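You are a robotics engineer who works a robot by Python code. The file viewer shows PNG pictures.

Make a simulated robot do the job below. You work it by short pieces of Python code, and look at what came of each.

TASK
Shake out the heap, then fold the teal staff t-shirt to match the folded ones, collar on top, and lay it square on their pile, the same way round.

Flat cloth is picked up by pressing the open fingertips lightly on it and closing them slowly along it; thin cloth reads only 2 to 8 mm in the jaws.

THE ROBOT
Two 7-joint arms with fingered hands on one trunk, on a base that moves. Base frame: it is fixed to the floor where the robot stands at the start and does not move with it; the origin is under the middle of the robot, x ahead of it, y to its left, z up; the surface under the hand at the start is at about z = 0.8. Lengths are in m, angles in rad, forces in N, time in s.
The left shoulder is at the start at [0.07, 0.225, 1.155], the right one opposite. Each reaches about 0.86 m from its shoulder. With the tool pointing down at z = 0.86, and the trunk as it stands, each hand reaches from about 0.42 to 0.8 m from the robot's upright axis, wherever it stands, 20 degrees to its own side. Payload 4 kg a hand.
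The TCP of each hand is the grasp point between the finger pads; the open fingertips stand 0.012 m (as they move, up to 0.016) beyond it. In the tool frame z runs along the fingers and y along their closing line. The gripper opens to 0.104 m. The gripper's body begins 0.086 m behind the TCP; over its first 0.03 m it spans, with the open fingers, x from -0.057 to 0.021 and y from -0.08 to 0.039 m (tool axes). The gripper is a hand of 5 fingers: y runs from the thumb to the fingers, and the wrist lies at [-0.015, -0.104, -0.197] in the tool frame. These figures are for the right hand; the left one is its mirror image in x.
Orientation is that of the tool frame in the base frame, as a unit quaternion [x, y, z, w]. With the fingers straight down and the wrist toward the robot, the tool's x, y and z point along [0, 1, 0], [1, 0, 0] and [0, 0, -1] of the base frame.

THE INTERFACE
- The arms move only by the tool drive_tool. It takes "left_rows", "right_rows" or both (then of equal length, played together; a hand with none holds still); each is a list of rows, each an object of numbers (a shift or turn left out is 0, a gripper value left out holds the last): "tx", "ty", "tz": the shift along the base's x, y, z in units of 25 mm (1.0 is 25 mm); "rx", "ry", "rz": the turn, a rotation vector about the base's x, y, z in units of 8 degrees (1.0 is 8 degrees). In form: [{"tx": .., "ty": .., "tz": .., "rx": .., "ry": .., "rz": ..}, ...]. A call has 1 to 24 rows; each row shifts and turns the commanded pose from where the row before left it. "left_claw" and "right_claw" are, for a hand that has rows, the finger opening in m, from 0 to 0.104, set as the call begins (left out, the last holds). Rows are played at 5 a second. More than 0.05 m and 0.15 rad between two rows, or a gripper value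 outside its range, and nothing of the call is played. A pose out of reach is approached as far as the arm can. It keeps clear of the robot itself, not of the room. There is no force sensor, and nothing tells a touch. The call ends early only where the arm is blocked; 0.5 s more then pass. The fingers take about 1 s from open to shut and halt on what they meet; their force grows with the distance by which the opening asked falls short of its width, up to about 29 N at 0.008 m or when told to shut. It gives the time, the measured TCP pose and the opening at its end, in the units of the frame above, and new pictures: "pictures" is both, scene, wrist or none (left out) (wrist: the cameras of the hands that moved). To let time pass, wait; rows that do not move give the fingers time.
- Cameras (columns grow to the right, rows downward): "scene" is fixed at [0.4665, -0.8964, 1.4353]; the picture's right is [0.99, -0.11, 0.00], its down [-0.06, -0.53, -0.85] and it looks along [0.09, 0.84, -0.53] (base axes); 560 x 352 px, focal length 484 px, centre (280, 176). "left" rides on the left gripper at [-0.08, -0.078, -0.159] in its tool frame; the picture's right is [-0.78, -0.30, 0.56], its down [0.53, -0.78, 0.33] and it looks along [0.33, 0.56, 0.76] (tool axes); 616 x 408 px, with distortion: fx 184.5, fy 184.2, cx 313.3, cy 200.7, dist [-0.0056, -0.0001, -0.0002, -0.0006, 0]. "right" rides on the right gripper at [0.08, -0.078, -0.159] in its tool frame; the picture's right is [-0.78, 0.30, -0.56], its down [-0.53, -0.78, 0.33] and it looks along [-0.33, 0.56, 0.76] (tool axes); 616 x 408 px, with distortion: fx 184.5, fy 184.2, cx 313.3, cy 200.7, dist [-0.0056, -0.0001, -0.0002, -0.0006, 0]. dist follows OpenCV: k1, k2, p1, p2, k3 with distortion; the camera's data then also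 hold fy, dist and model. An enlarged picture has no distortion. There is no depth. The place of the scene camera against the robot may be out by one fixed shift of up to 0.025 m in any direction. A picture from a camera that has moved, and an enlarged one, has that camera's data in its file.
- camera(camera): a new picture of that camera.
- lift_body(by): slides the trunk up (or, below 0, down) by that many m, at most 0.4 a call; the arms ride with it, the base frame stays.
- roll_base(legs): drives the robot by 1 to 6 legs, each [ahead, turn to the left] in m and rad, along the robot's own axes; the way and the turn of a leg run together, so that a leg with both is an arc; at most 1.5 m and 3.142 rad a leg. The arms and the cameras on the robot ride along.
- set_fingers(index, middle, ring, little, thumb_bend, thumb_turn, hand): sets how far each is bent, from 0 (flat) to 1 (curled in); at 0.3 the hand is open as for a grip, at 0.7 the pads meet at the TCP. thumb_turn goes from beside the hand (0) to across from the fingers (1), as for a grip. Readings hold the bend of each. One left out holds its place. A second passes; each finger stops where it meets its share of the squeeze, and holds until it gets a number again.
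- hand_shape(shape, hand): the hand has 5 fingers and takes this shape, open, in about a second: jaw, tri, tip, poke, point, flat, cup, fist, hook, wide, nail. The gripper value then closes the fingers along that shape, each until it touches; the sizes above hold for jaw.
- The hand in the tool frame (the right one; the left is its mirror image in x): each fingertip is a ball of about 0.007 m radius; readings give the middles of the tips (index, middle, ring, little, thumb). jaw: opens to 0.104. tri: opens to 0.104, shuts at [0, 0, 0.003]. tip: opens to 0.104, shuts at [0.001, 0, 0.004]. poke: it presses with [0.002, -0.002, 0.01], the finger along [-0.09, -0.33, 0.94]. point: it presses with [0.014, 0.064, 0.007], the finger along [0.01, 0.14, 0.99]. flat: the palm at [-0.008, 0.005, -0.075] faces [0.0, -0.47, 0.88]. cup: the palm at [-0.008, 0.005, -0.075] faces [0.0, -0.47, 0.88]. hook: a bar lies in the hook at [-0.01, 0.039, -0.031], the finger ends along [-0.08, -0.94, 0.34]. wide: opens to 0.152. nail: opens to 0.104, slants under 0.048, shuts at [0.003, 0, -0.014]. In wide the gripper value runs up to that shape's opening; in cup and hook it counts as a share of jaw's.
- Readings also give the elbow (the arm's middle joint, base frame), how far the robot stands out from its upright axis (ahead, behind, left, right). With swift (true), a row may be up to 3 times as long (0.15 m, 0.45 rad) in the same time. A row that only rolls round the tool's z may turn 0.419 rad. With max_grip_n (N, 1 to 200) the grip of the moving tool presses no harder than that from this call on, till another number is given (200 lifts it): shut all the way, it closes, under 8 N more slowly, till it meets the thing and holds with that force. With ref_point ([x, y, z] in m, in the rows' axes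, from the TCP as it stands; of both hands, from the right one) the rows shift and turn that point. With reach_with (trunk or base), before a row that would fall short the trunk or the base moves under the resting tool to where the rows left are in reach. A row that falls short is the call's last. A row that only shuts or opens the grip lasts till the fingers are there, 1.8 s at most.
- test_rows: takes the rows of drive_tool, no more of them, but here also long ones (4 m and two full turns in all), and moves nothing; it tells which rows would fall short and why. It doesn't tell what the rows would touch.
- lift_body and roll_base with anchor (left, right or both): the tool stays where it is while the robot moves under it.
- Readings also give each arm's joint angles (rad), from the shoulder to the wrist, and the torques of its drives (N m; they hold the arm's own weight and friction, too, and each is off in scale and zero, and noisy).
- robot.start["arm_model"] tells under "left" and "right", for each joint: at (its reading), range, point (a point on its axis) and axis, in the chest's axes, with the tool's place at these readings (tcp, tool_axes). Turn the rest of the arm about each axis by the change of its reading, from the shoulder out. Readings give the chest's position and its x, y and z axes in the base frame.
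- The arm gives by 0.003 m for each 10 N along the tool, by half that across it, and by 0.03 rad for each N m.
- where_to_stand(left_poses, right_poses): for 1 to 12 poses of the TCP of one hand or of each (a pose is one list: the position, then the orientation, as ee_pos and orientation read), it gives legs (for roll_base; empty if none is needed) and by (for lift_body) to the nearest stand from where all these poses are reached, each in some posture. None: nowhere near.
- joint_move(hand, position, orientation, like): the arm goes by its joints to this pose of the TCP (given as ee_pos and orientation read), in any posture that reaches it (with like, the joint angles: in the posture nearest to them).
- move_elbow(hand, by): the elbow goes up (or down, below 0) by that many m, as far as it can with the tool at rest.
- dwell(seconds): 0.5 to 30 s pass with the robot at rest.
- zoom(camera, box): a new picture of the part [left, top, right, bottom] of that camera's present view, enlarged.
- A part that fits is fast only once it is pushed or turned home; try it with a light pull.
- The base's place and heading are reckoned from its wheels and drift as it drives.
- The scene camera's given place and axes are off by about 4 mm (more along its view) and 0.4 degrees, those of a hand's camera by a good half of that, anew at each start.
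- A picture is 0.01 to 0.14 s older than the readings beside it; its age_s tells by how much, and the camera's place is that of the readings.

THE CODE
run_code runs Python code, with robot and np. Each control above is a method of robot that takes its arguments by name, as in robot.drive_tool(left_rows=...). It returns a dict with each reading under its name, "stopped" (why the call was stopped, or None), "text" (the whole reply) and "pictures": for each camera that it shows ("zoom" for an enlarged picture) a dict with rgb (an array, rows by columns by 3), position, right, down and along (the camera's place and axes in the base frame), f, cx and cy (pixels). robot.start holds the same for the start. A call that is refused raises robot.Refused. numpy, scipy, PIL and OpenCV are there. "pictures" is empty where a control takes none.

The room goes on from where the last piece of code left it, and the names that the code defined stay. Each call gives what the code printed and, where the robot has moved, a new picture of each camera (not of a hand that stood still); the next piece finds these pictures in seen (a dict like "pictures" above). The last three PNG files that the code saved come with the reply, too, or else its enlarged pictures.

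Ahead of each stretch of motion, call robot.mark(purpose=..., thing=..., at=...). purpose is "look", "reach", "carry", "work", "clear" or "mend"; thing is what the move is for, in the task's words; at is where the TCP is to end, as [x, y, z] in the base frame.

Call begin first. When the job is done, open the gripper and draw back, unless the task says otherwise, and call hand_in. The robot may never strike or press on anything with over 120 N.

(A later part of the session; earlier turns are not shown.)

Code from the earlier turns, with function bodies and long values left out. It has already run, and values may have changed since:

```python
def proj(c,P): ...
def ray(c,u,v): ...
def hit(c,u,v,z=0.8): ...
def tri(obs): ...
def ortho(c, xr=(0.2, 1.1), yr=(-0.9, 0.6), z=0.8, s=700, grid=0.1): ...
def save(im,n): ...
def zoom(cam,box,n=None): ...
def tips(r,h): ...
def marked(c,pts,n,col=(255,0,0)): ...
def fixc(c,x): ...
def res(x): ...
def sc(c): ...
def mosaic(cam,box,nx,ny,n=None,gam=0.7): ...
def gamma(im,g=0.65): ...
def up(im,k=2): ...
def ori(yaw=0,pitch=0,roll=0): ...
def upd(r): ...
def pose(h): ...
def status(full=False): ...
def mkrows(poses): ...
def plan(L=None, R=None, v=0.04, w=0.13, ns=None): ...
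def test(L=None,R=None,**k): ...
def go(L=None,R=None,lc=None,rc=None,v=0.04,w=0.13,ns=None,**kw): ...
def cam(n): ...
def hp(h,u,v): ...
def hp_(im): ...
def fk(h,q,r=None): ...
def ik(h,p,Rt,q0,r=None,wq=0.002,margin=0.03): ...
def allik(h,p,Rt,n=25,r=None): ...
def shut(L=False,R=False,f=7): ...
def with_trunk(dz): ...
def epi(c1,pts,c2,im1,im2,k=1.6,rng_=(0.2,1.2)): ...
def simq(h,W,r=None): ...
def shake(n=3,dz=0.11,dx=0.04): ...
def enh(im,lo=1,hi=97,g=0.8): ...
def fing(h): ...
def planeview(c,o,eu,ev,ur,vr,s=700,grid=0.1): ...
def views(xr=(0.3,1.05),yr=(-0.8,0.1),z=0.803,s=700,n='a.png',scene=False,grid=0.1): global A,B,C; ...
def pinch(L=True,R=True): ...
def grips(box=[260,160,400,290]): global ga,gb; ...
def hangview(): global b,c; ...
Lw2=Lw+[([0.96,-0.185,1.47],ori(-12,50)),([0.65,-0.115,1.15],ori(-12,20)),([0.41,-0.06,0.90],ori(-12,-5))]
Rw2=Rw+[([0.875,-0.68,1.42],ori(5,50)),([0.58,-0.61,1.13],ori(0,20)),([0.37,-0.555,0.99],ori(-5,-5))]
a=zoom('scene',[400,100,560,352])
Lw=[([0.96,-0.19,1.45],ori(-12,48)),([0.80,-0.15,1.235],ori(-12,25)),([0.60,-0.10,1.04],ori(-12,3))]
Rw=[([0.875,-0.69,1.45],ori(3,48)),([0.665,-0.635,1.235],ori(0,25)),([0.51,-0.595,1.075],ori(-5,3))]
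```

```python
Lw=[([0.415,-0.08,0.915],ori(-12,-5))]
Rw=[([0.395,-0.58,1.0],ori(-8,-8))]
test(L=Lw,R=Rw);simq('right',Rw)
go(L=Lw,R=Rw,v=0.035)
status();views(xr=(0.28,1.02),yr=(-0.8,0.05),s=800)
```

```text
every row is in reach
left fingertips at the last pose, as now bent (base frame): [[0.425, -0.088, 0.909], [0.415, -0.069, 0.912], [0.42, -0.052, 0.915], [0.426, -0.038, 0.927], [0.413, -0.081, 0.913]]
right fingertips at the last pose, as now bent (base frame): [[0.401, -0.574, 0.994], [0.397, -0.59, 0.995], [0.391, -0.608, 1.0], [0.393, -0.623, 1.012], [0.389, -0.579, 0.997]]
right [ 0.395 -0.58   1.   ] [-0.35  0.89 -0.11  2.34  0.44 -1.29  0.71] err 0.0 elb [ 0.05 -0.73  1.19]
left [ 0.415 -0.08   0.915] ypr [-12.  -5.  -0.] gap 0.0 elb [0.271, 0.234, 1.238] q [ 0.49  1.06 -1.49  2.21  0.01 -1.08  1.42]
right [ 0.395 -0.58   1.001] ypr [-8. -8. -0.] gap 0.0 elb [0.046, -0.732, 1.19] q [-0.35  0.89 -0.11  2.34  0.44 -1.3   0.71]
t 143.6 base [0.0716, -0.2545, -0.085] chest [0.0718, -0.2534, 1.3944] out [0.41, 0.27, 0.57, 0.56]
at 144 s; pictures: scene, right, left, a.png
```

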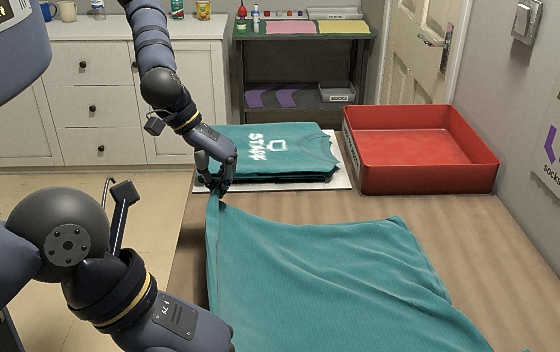

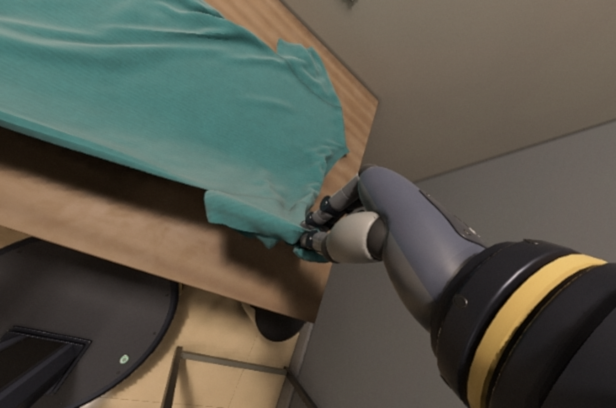

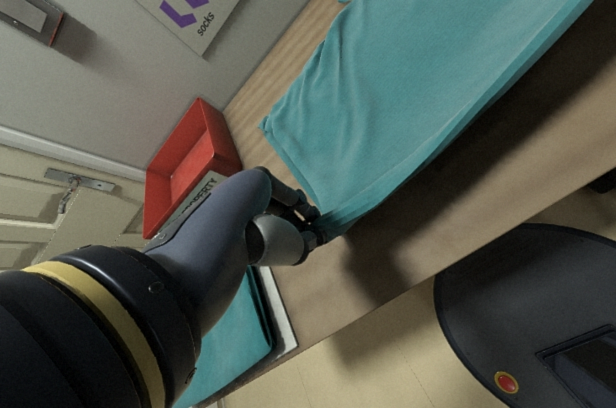

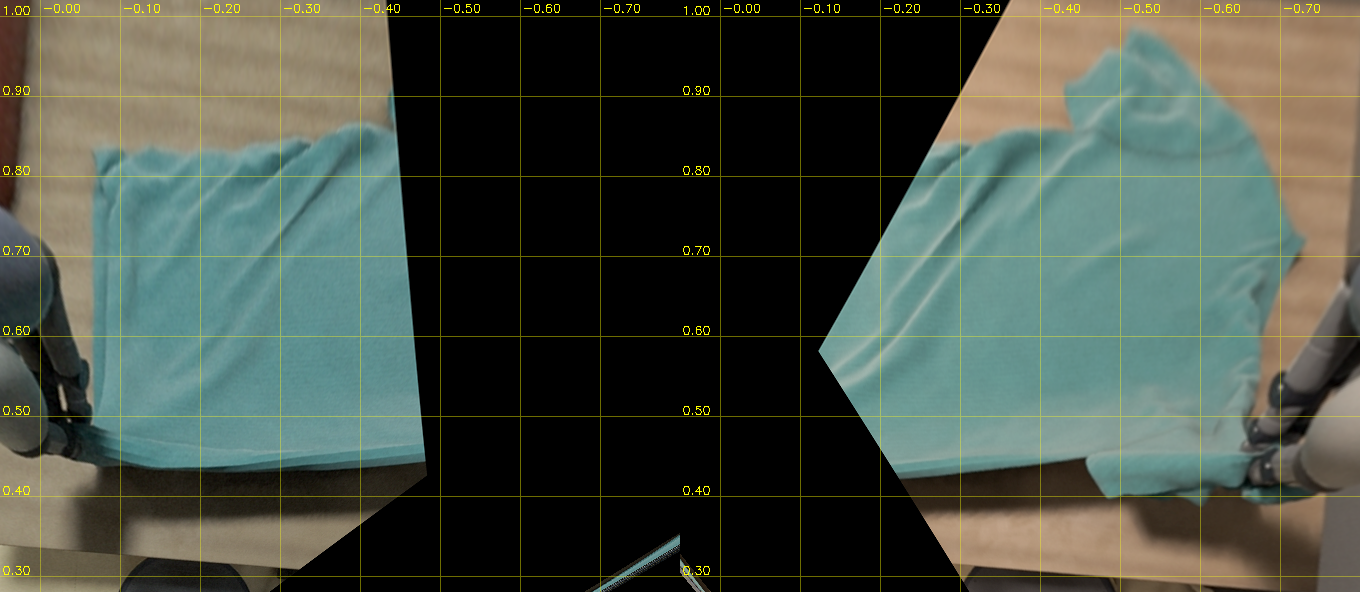

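```python
b=zoom('right',[230,20,400,280]);save(up(gamma(b['rgb'],0.8),2),'b.png')
save(gamma(ortho(b,(0.38,1.02),(-0.8,-0.4),0.803,1300,0.05),0.8),'a.png')
rr=with_trunk(0.045)
for R_ in (ori(-8,-8),ori(-8,-20),ori(10,-15)):
    simq('right',[([0.41,-0.605,1.10],R_)],rr)
```

```text
right [ 0.41  -0.605  1.1  ] [-0.3   1.    0.03  2.37  0.65 -1.37  0.7 ] err 0.0 elb [ 0.06 -0.76  1.26]
right [ 0.41  -0.605  1.1  ] [-0.04  0.97 -0.1   2.25  0.83 -1.6   0.65] err 0.0 elb [ 0.11 -0.76  1.25]
right [ 0.41  -0.605  1.1  ] [-0.15  1.11 -0.07  2.27  0.93 -1.34  0.39] err 0.0 elb [ 0.09 -0.78  1.29]
at 144 s; pictures: b.png, a.png
```

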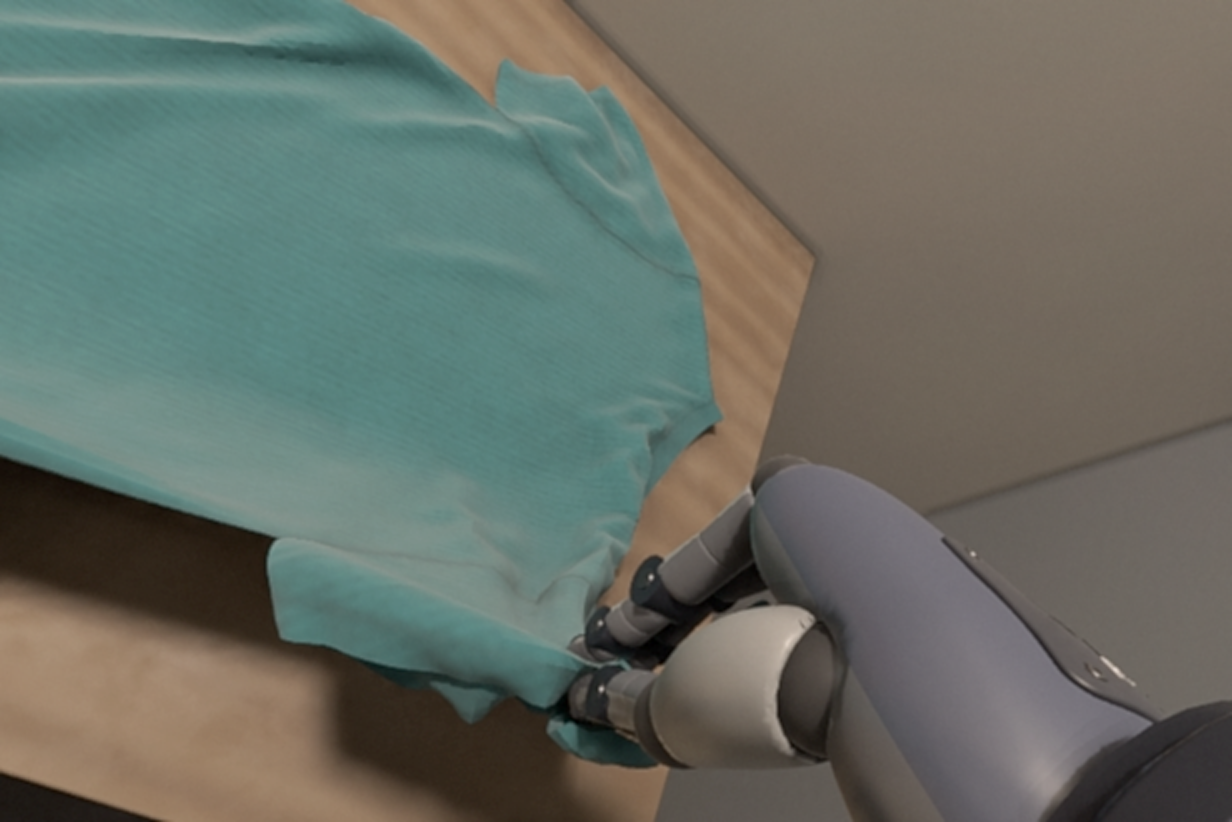

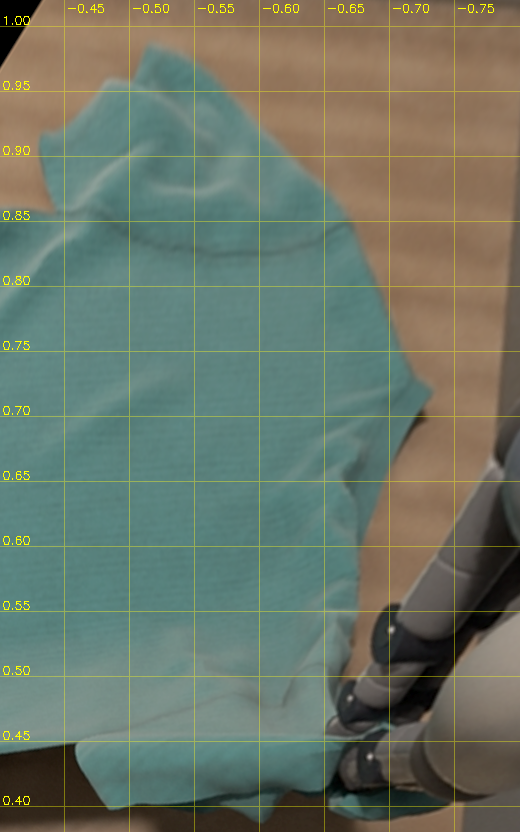

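```python
Lw=[([0.42,-0.11,0.96],ori(-12,-5))];Rw=[([0.40,-0.605,1.10],ori(-8,-18))]
test(L=Lw,R=Rw)
go(L=Lw,R=Rw,v=0.025)
status();views(xr=(0.28,1.02),yr=(-0.8,0.05),s=800)
b=zoom('right',[200,20,400,310]);save(up(gamma(b['rgb'],0.7),2),'b.png')
```

```text
every row is in reach
left fingertips at the last pose, as now bent (base frame): [[0.43, -0.118, 0.954], [0.42, -0.099, 0.957], [0.425, -0.082, 0.96], [0.431, -0.068, 0.972], [0.419, -0.111, 0.958]]
right fingertips at the last pose, as now bent (base frame): [[0.404, -0.599, 1.093], [0.401, -0.615, 1.093], [0.396, -0.634, 1.099], [0.399, -0.649, 1.11], [0.393, -0.605, 1.097]]
left [ 0.419 -0.109  0.96 ] ypr [-12.  -5.  -0.] gap 0.0 elb [0.287, 0.223, 1.232] q [ 0.55  1.01 -1.44  2.32  0.12 -1.25  1.37]
right [ 0.401 -0.606  1.099] ypr [ -8. -18.  -0.] gap 0.0 elb [0.107, -0.769, 1.228] q [-0.04  1.04 -0.    2.35  0.92 -1.65  0.7 ]
t 146.5 base [0.0716, -0.2545, -0.085] chest [0.0712, -0.2533, 1.3944] out [0.43, 0.27, 0.56, 0.59]
at 147 s; pictures: scene, right, left, a.png, b.png
```

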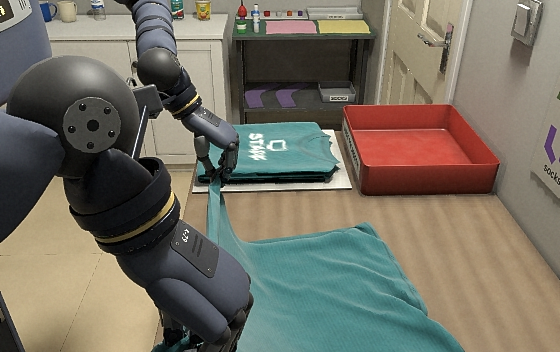

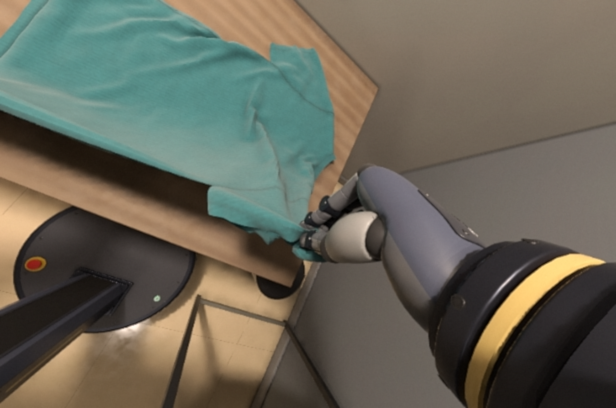

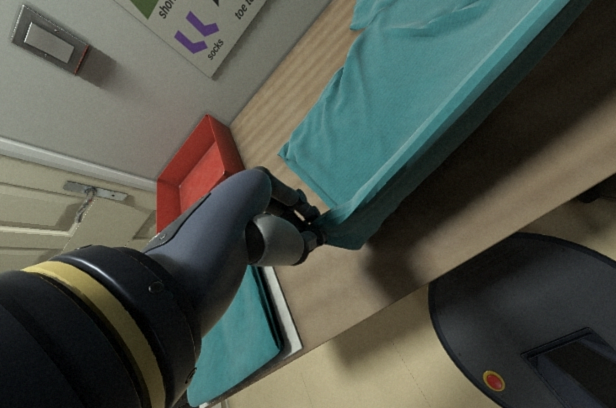

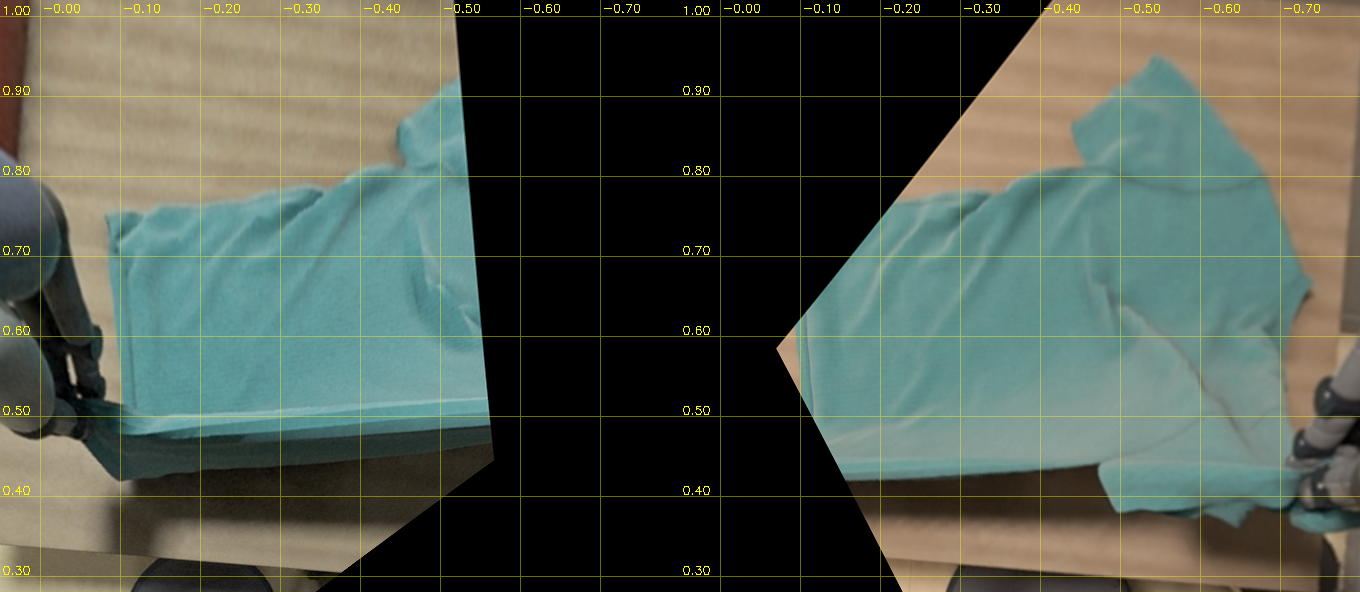

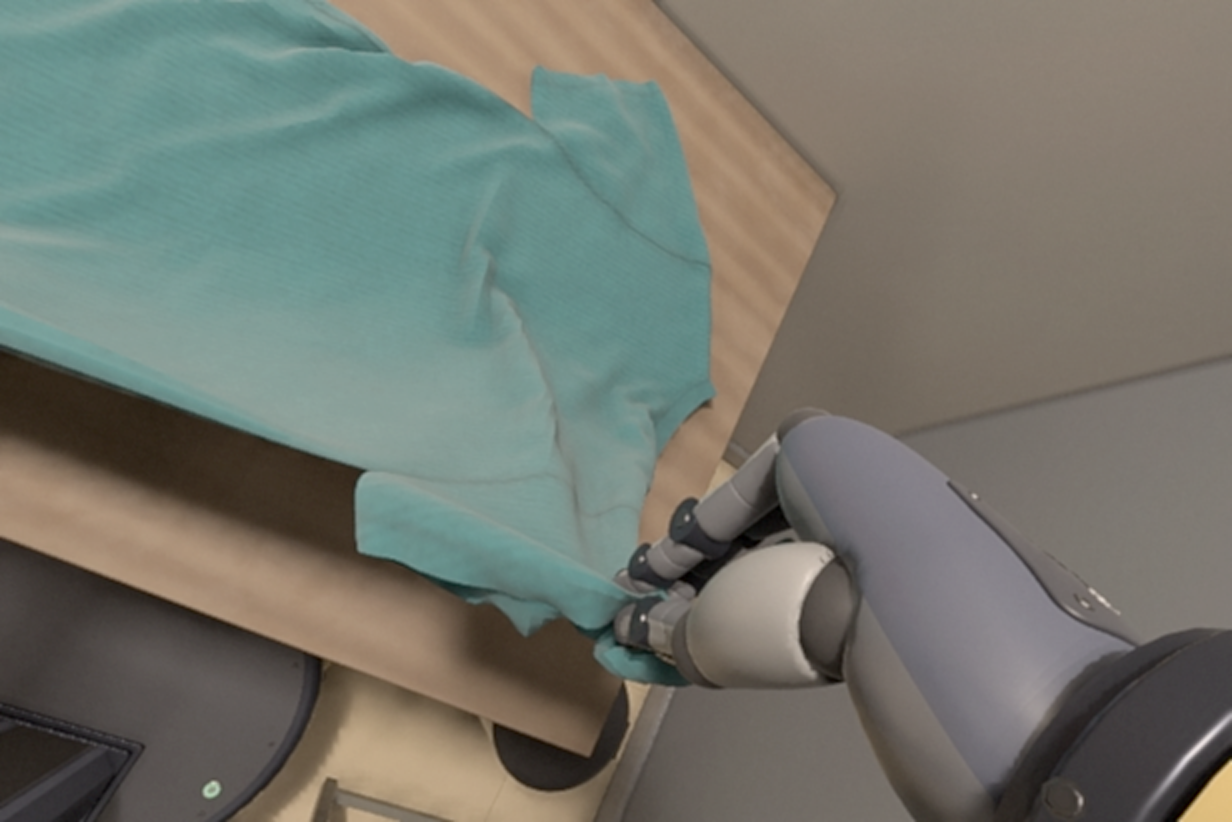

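```python
robot.mark(purpose='mend',thing='teal staff t-shirt: free the tucked collar tip',at=[0.44,-0.66,1.17])
Lw=[([0.62,-0.195,1.15],ori(-35,0))];Rw=[([0.44,-0.66,1.175],ori(0,-15))]
test(L=Lw,R=Rw);simq('right',Rw)
go(L=Lw,R=Rw,v=0.035)
status();views(xr=(0.28,1.02),yr=(-0.8,0.05),s=800)
b=zoom('right',[200,20,400,310]);save(up(gamma(b['rgb'],0.7),2),'b.png')
c=zoom('left',[330,20,616,300]);save(up(gamma(c['rgb'],0.45),2),'c.png')
```

```text
every row is in reach
left fingertips at the last pose, as now bent (base frame): [[0.627, -0.207, 1.145], [0.625, -0.186, 1.147], [0.636, -0.172, 1.15], [0.646, -0.161, 1.162], [0.619, -0.196, 1.148]]
right fingertips at the last pose, as now bent (base frame): [[0.443, -0.653, 1.169], [0.443, -0.669, 1.169], [0.439, -0.688, 1.175], [0.444, -0.703, 1.186], [0.433, -0.66, 1.172]]
right [ 0.44  -0.66   1.175] [ 0.13  1.15  0.12  2.18  1.18 -1.66  0.43] err 0.0 elb [ 0.13 -0.79  1.27]
left [ 0.621 -0.195  1.149] ypr [-35.   0.   0.] gap 0.0 elb [0.414, 0.156, 1.302] q [ 1.17  0.76 -1.23  1.94  0.95 -1.2   0.64]
right [ 0.44  -0.66   1.175] ypr [ -0. -15.   0.] gap 0.0 elb [0.128, -0.788, 1.267] q [ 0.11  1.16  0.13  2.19  1.18 -1.65  0.44]
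t 149.5 base [0.0716, -0.2545, -0.085] chest [0.0715, -0.2536, 1.3947] out [0.59, 0.27, 0.51, 0.61]
at 151 s; pictures: scene, right, left, a.png, b.png, c.png
```

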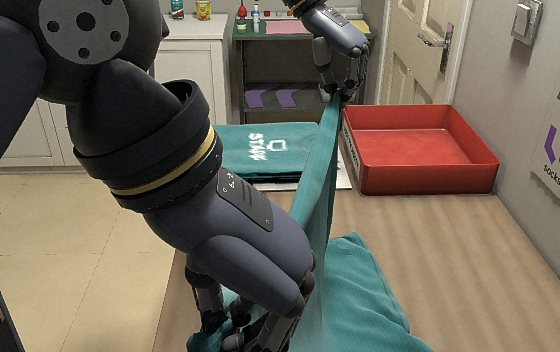

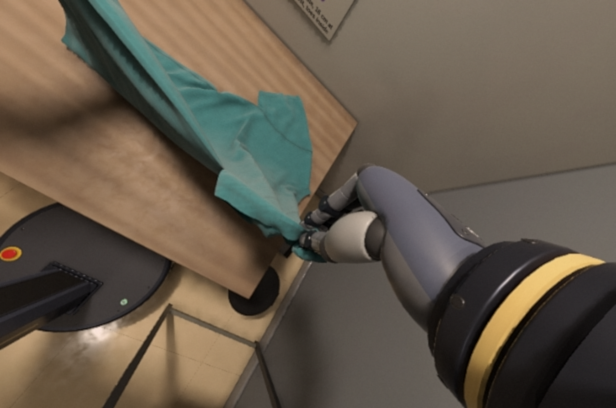

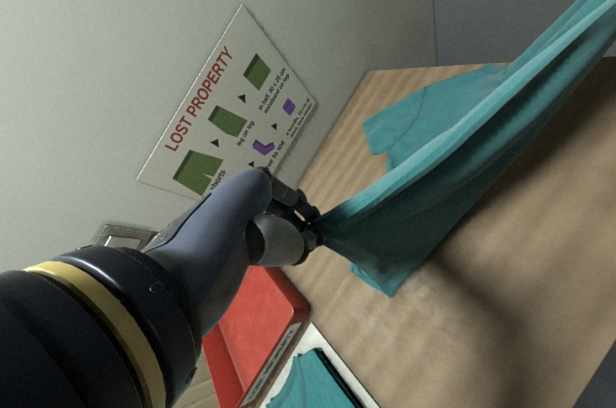

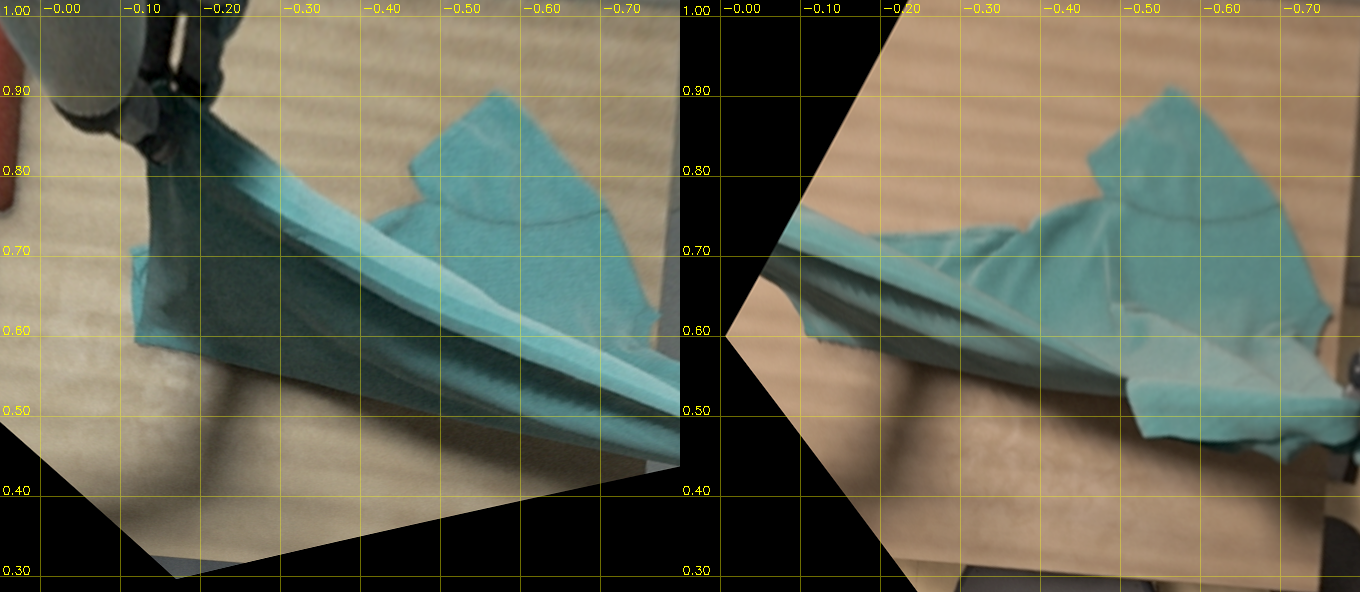

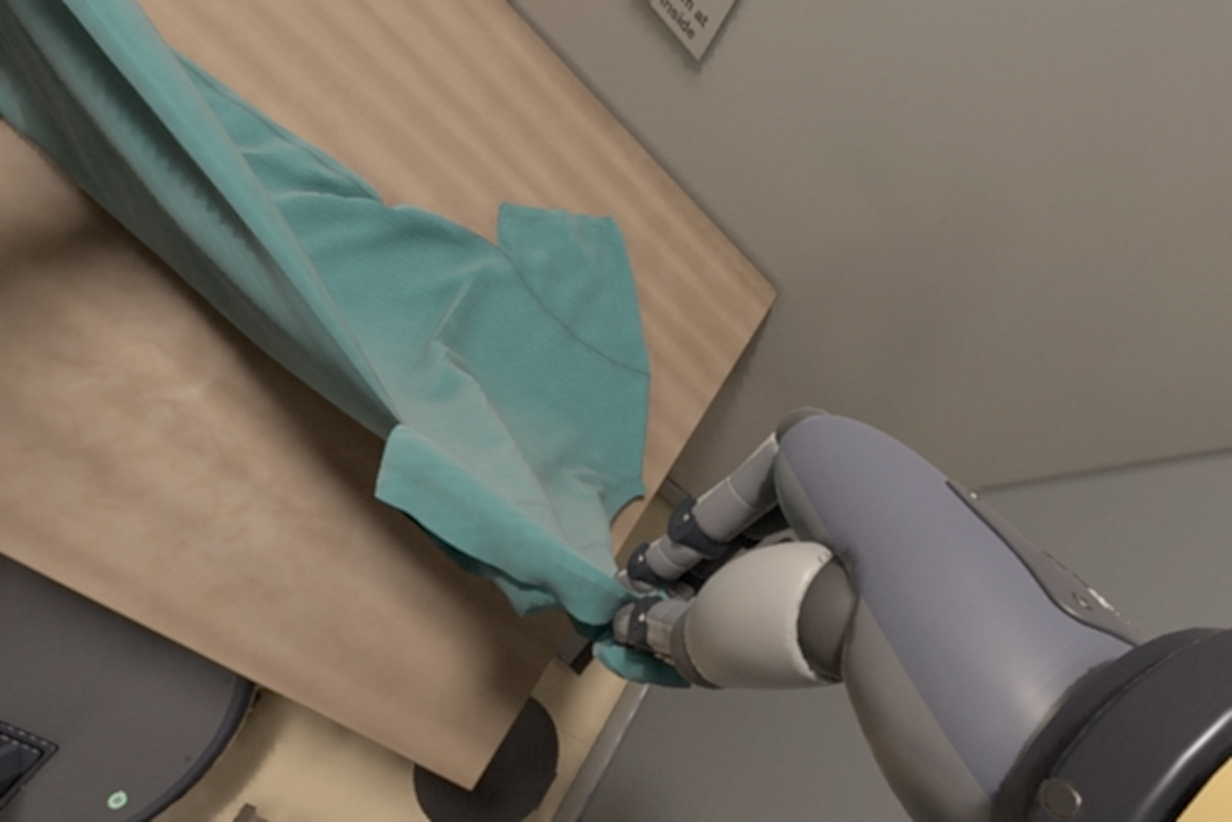

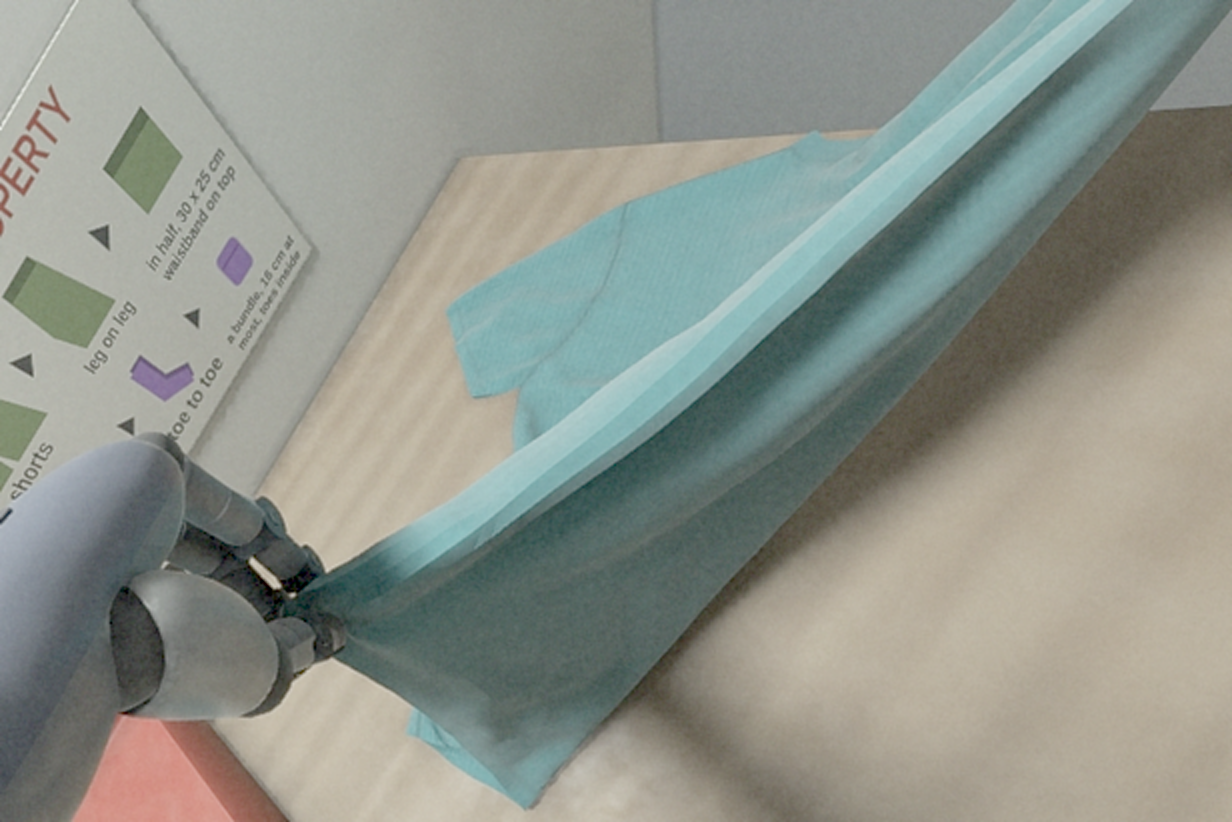

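```python
Rw=[([0.44,-0.655,1.175],ori(55,-10))]
test(R=Rw);simq('right',Rw)
go(R=Rw)
status()
b=zoom('right',[150,120,400,400]);save(up(gamma(b['rgb'],0.55),2),'b.png')
```

```text
every row is in reach
right fingertips at the last pose, as now bent (base frame): [[0.436, -0.648, 1.17], [0.449, -0.657, 1.17], [0.463, -0.671, 1.176], [0.477, -0.676, 1.188], [0.436, -0.66, 1.173]]
right [ 0.44  -0.655  1.175] [ 0.17  1.12  0.12  2.02  1.55 -1.64 -0.59] err 0.0 elb [ 0.14 -0.78  1.26]
left [ 0.621 -0.195  1.149] ypr [-35.   0.   0.] gap 0.0 elb [0.414, 0.156, 1.302] q [ 1.17  0.76 -1.23  1.94  0.95 -1.2   0.64]
right [ 0.44  -0.655  1.175] ypr [ 55. -10.  -0.] gap 0.0 elb [0.135, -0.789, 1.268] q [ 0.17  1.15  0.1   2.02  1.57 -1.6  -0.59]
t 153.0 base [0.0716, -0.2545, -0.085] chest [0.0711, -0.2533, 1.3948] out [0.59, 0.27, 0.51, 0.6]
at 153 s; pictures: scene, right, b.png
```

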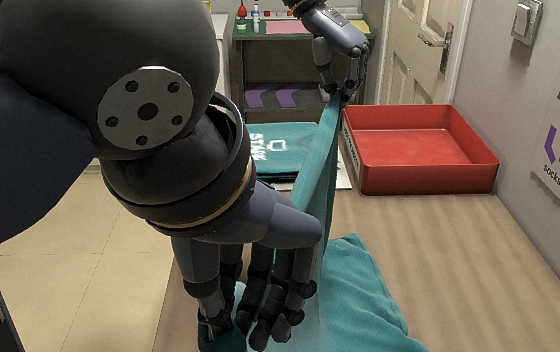

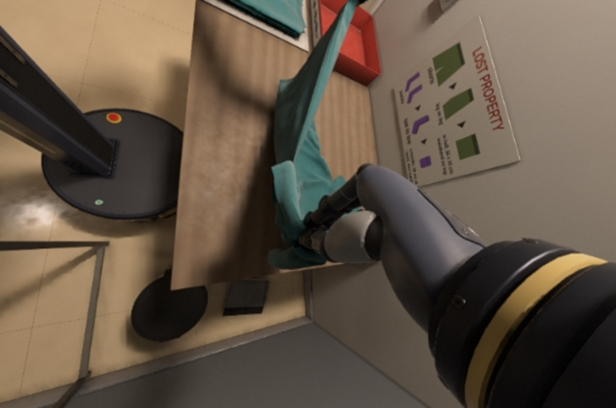

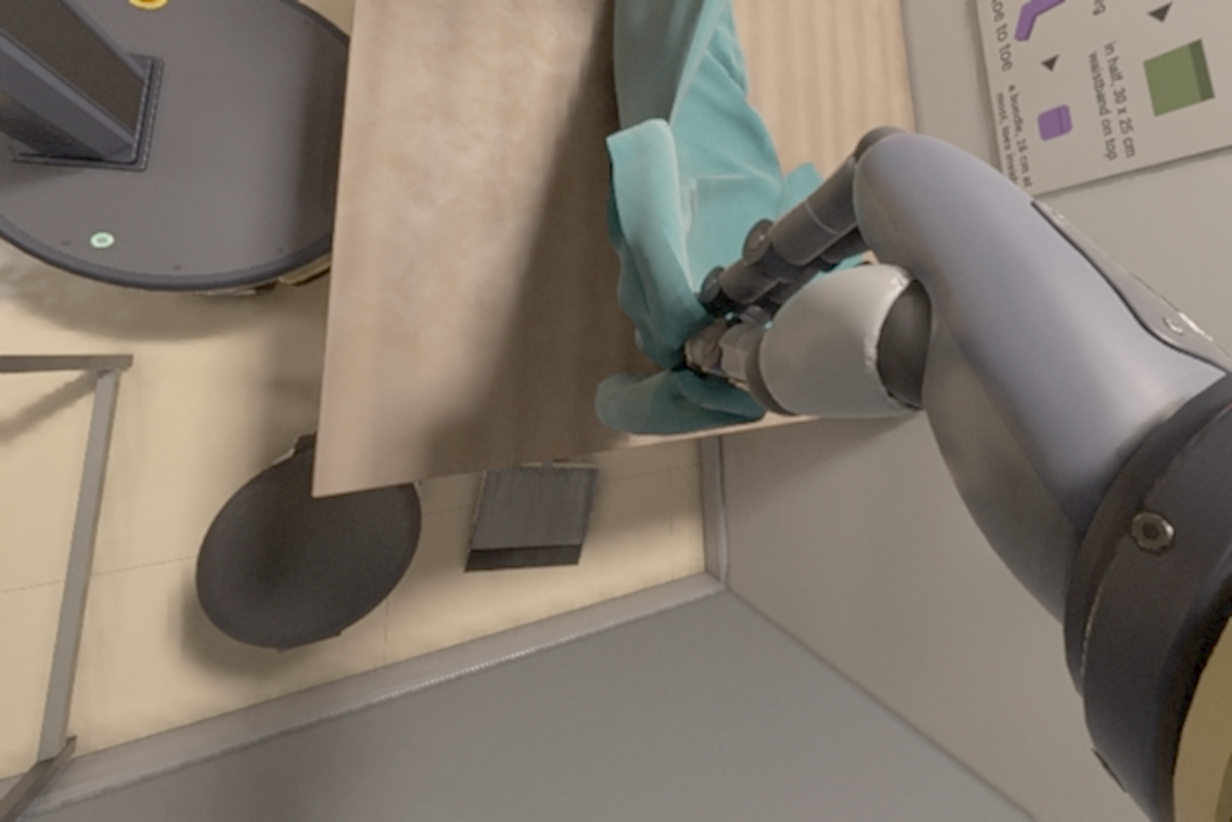

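```python
robot.mark(purpose='work',thing='teal staff t-shirt: lay it flat, face down',at=[0.385,-0.49,0.985])
Lw=[([0.55,-0.115,1.08],ori(-25,0)),([0.45,-0.05,0.97],ori(-15,-3)),([0.40,-0.045,0.915],ori(-10,-5))]
Rw=[([0.42,-0.58,1.12],ori(50,-10)),([0.39,-0.50,1.03],ori(40,-10)),([0.38,-0.485,0.985],ori(30,-12))]
test(L=Lw,R=Rw);simq('right',Rw)
go(L=Lw,R=Rw,v=0.03)
status();views(xr=(0.28,1.02),yr=(-0.8,0.05),s=800)
b=zoom('right',[170,60,420,340]);save(up(gamma(b['rgb'],0.55),2),'b.png')
```

```text
every row is in reach
left fingertips at the last pose, as now bent (base frame): [[0.41, -0.053, 0.91], [0.399, -0.035, 0.913], [0.404, -0.017, 0.916], [0.409, -0.003, 0.928], [0.398, -0.047, 0.914]]
right fingertips at the last pose, as now bent (base frame): [[0.379, -0.476, 0.98], [0.387, -0.491, 0.98], [0.394, -0.509, 0.986], [0.405, -0.52, 0.997], [0.375, -0.488, 0.983]]
right [ 0.42 -0.58  1.12] [ 0.05  1.04  0.    2.23  1.34 -1.49 -0.34] err 0.0 elb [ 0.12 -0.77  1.23]
right [ 0.39 -0.5   1.03] [-0.1   0.83 -0.24  2.36  0.83 -1.39 -0.07] err 0.0 elb [ 0.1  -0.72  1.17]
right [ 0.38  -0.485  0.985] [-0.17  0.71 -0.32  2.32  0.58 -1.38  0.08] err 0.0 elb [ 0.08 -0.69  1.14]
left [ 0.399 -0.045  0.916] ypr [-10.  -5.  -0.] gap 0.0 elb [0.244, 0.254, 1.258] q [ 0.38  1.17 -1.42  2.24 -0.04 -1.02  1.46]
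right [ 0.38  -0.485  0.986] ypr [ 30. -12.  -0.] gap 0.0 elb [0.078, -0.694, 1.143] q [-0.17  0.72 -0.33  2.32  0.58 -1.37  0.09]
t 157.0 base [0.0716, -0.2545, -0.085] chest [0.0709, -0.253, 1.3944] out [0.4, 0.27, 0.59, 0.52]
at 157 s; pictures: scene, right, left, a.png, b.png
```

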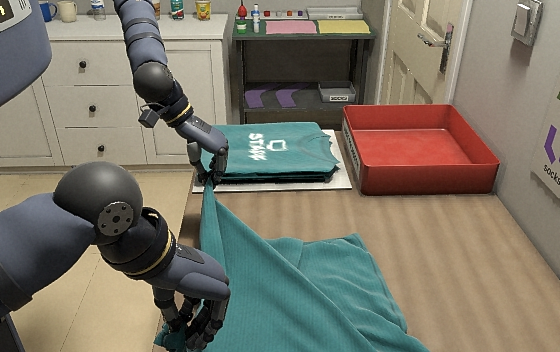

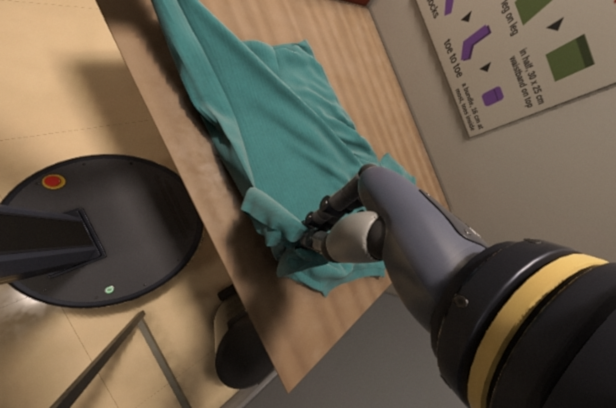

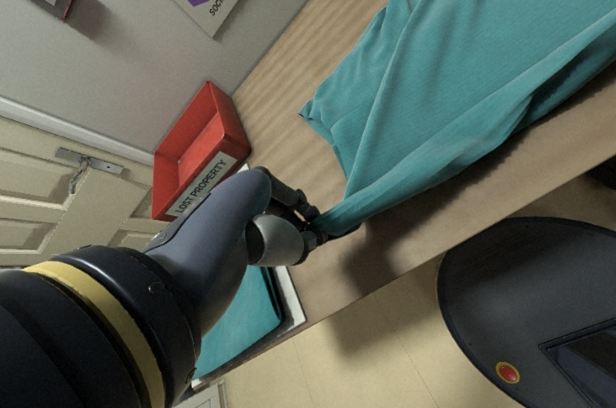

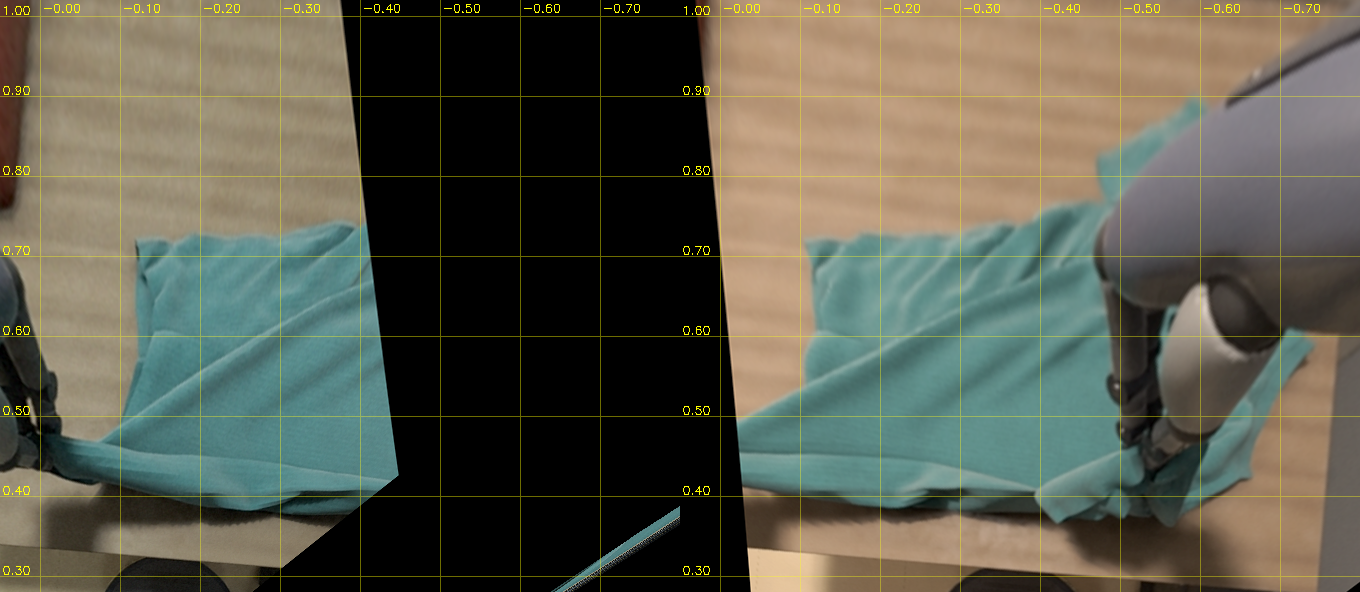

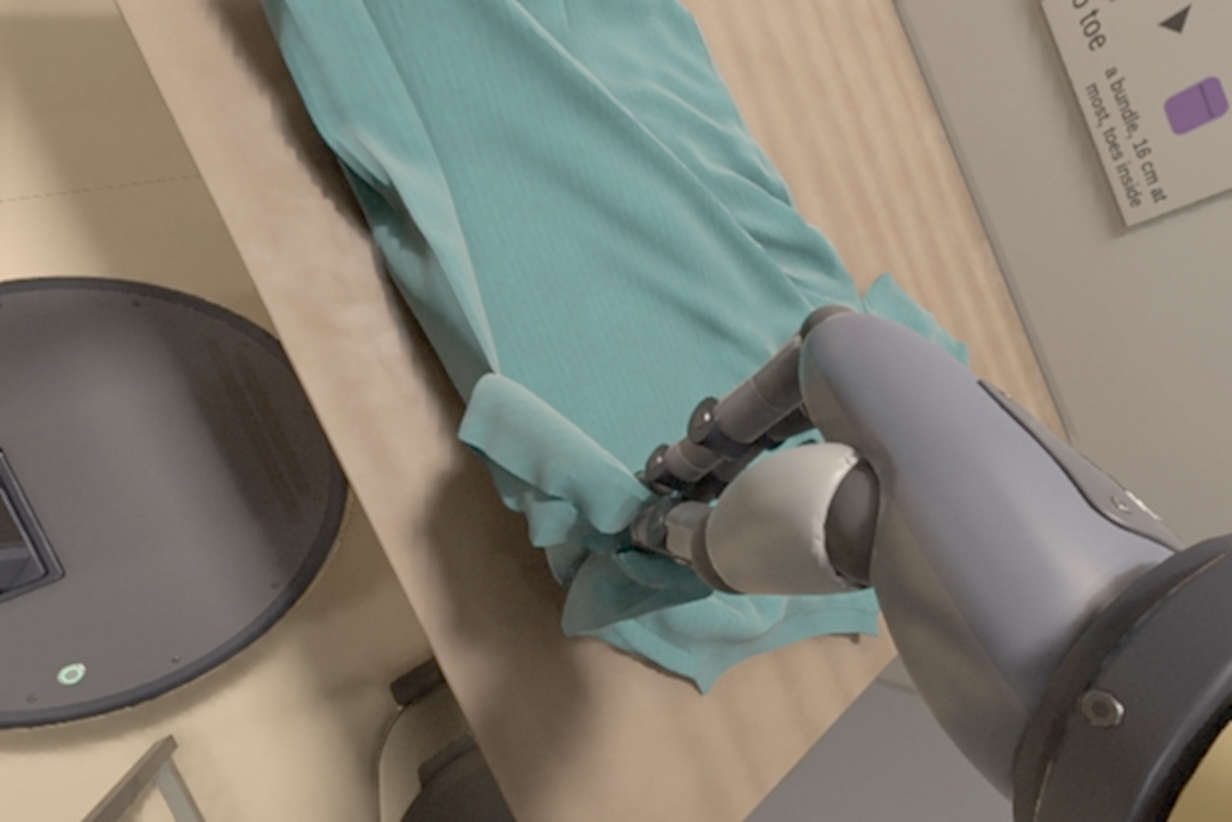

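```python
Lw=[([0.385,-0.085,0.895],ori(-10,-5))]
Rw=[([0.375,-0.565,0.995],ori(0,-12))]
test(L=Lw,R=Rw);simq('right',Rw)
go(L=Lw,R=Rw,v=0.02)
status();views(xr=(0.28,1.02),yr=(-0.8,0.05),s=800)
b=zoom('right',[170,20,420,320]);save(up(gamma(b['rgb'],0.55),2),'b.png')
```

```text
every row is in reach
left fingertips at the last pose, as now bent (base frame): [[0.395, -0.093, 0.889], [0.383, -0.075, 0.893], [0.389, -0.058, 0.895], [0.394, -0.043, 0.907], [0.383, -0.087, 0.893]]
right fingertips at the last pose, as now bent (base frame): [[0.379, -0.558, 0.989], [0.379, -0.575, 0.989], [0.375, -0.594, 0.995], [0.379, -0.609, 1.006], [0.368, -0.566, 0.992]]
right [ 0.375 -0.565  0.995] [-0.37  0.7  -0.01  2.35  0.49 -1.4   0.4 ] err 0.0 elb [ 0.03 -0.69  1.15]
left [ 0.385 -0.085  0.896] ypr [-10.  -5.  -0.] gap 0.0 elb [0.253, 0.228, 1.218] q [ 0.36  1.02 -1.46  2.2  -0.11 -1.13  1.49]
right [ 0.375 -0.565  0.994] ypr [  0. -12.  -0.] gap 0.0 elb [0.029, -0.694, 1.156] q [-0.37  0.72 -0.02  2.35  0.49 -1.39  0.41]
t 158.9 base [0.0716, -0.2545, -0.085] chest [0.0711, -0.253, 1.3939] out [0.39, 0.27, 0.56, 0.52]
at 159 s; pictures: scene, right, left, a.png, b.png
```

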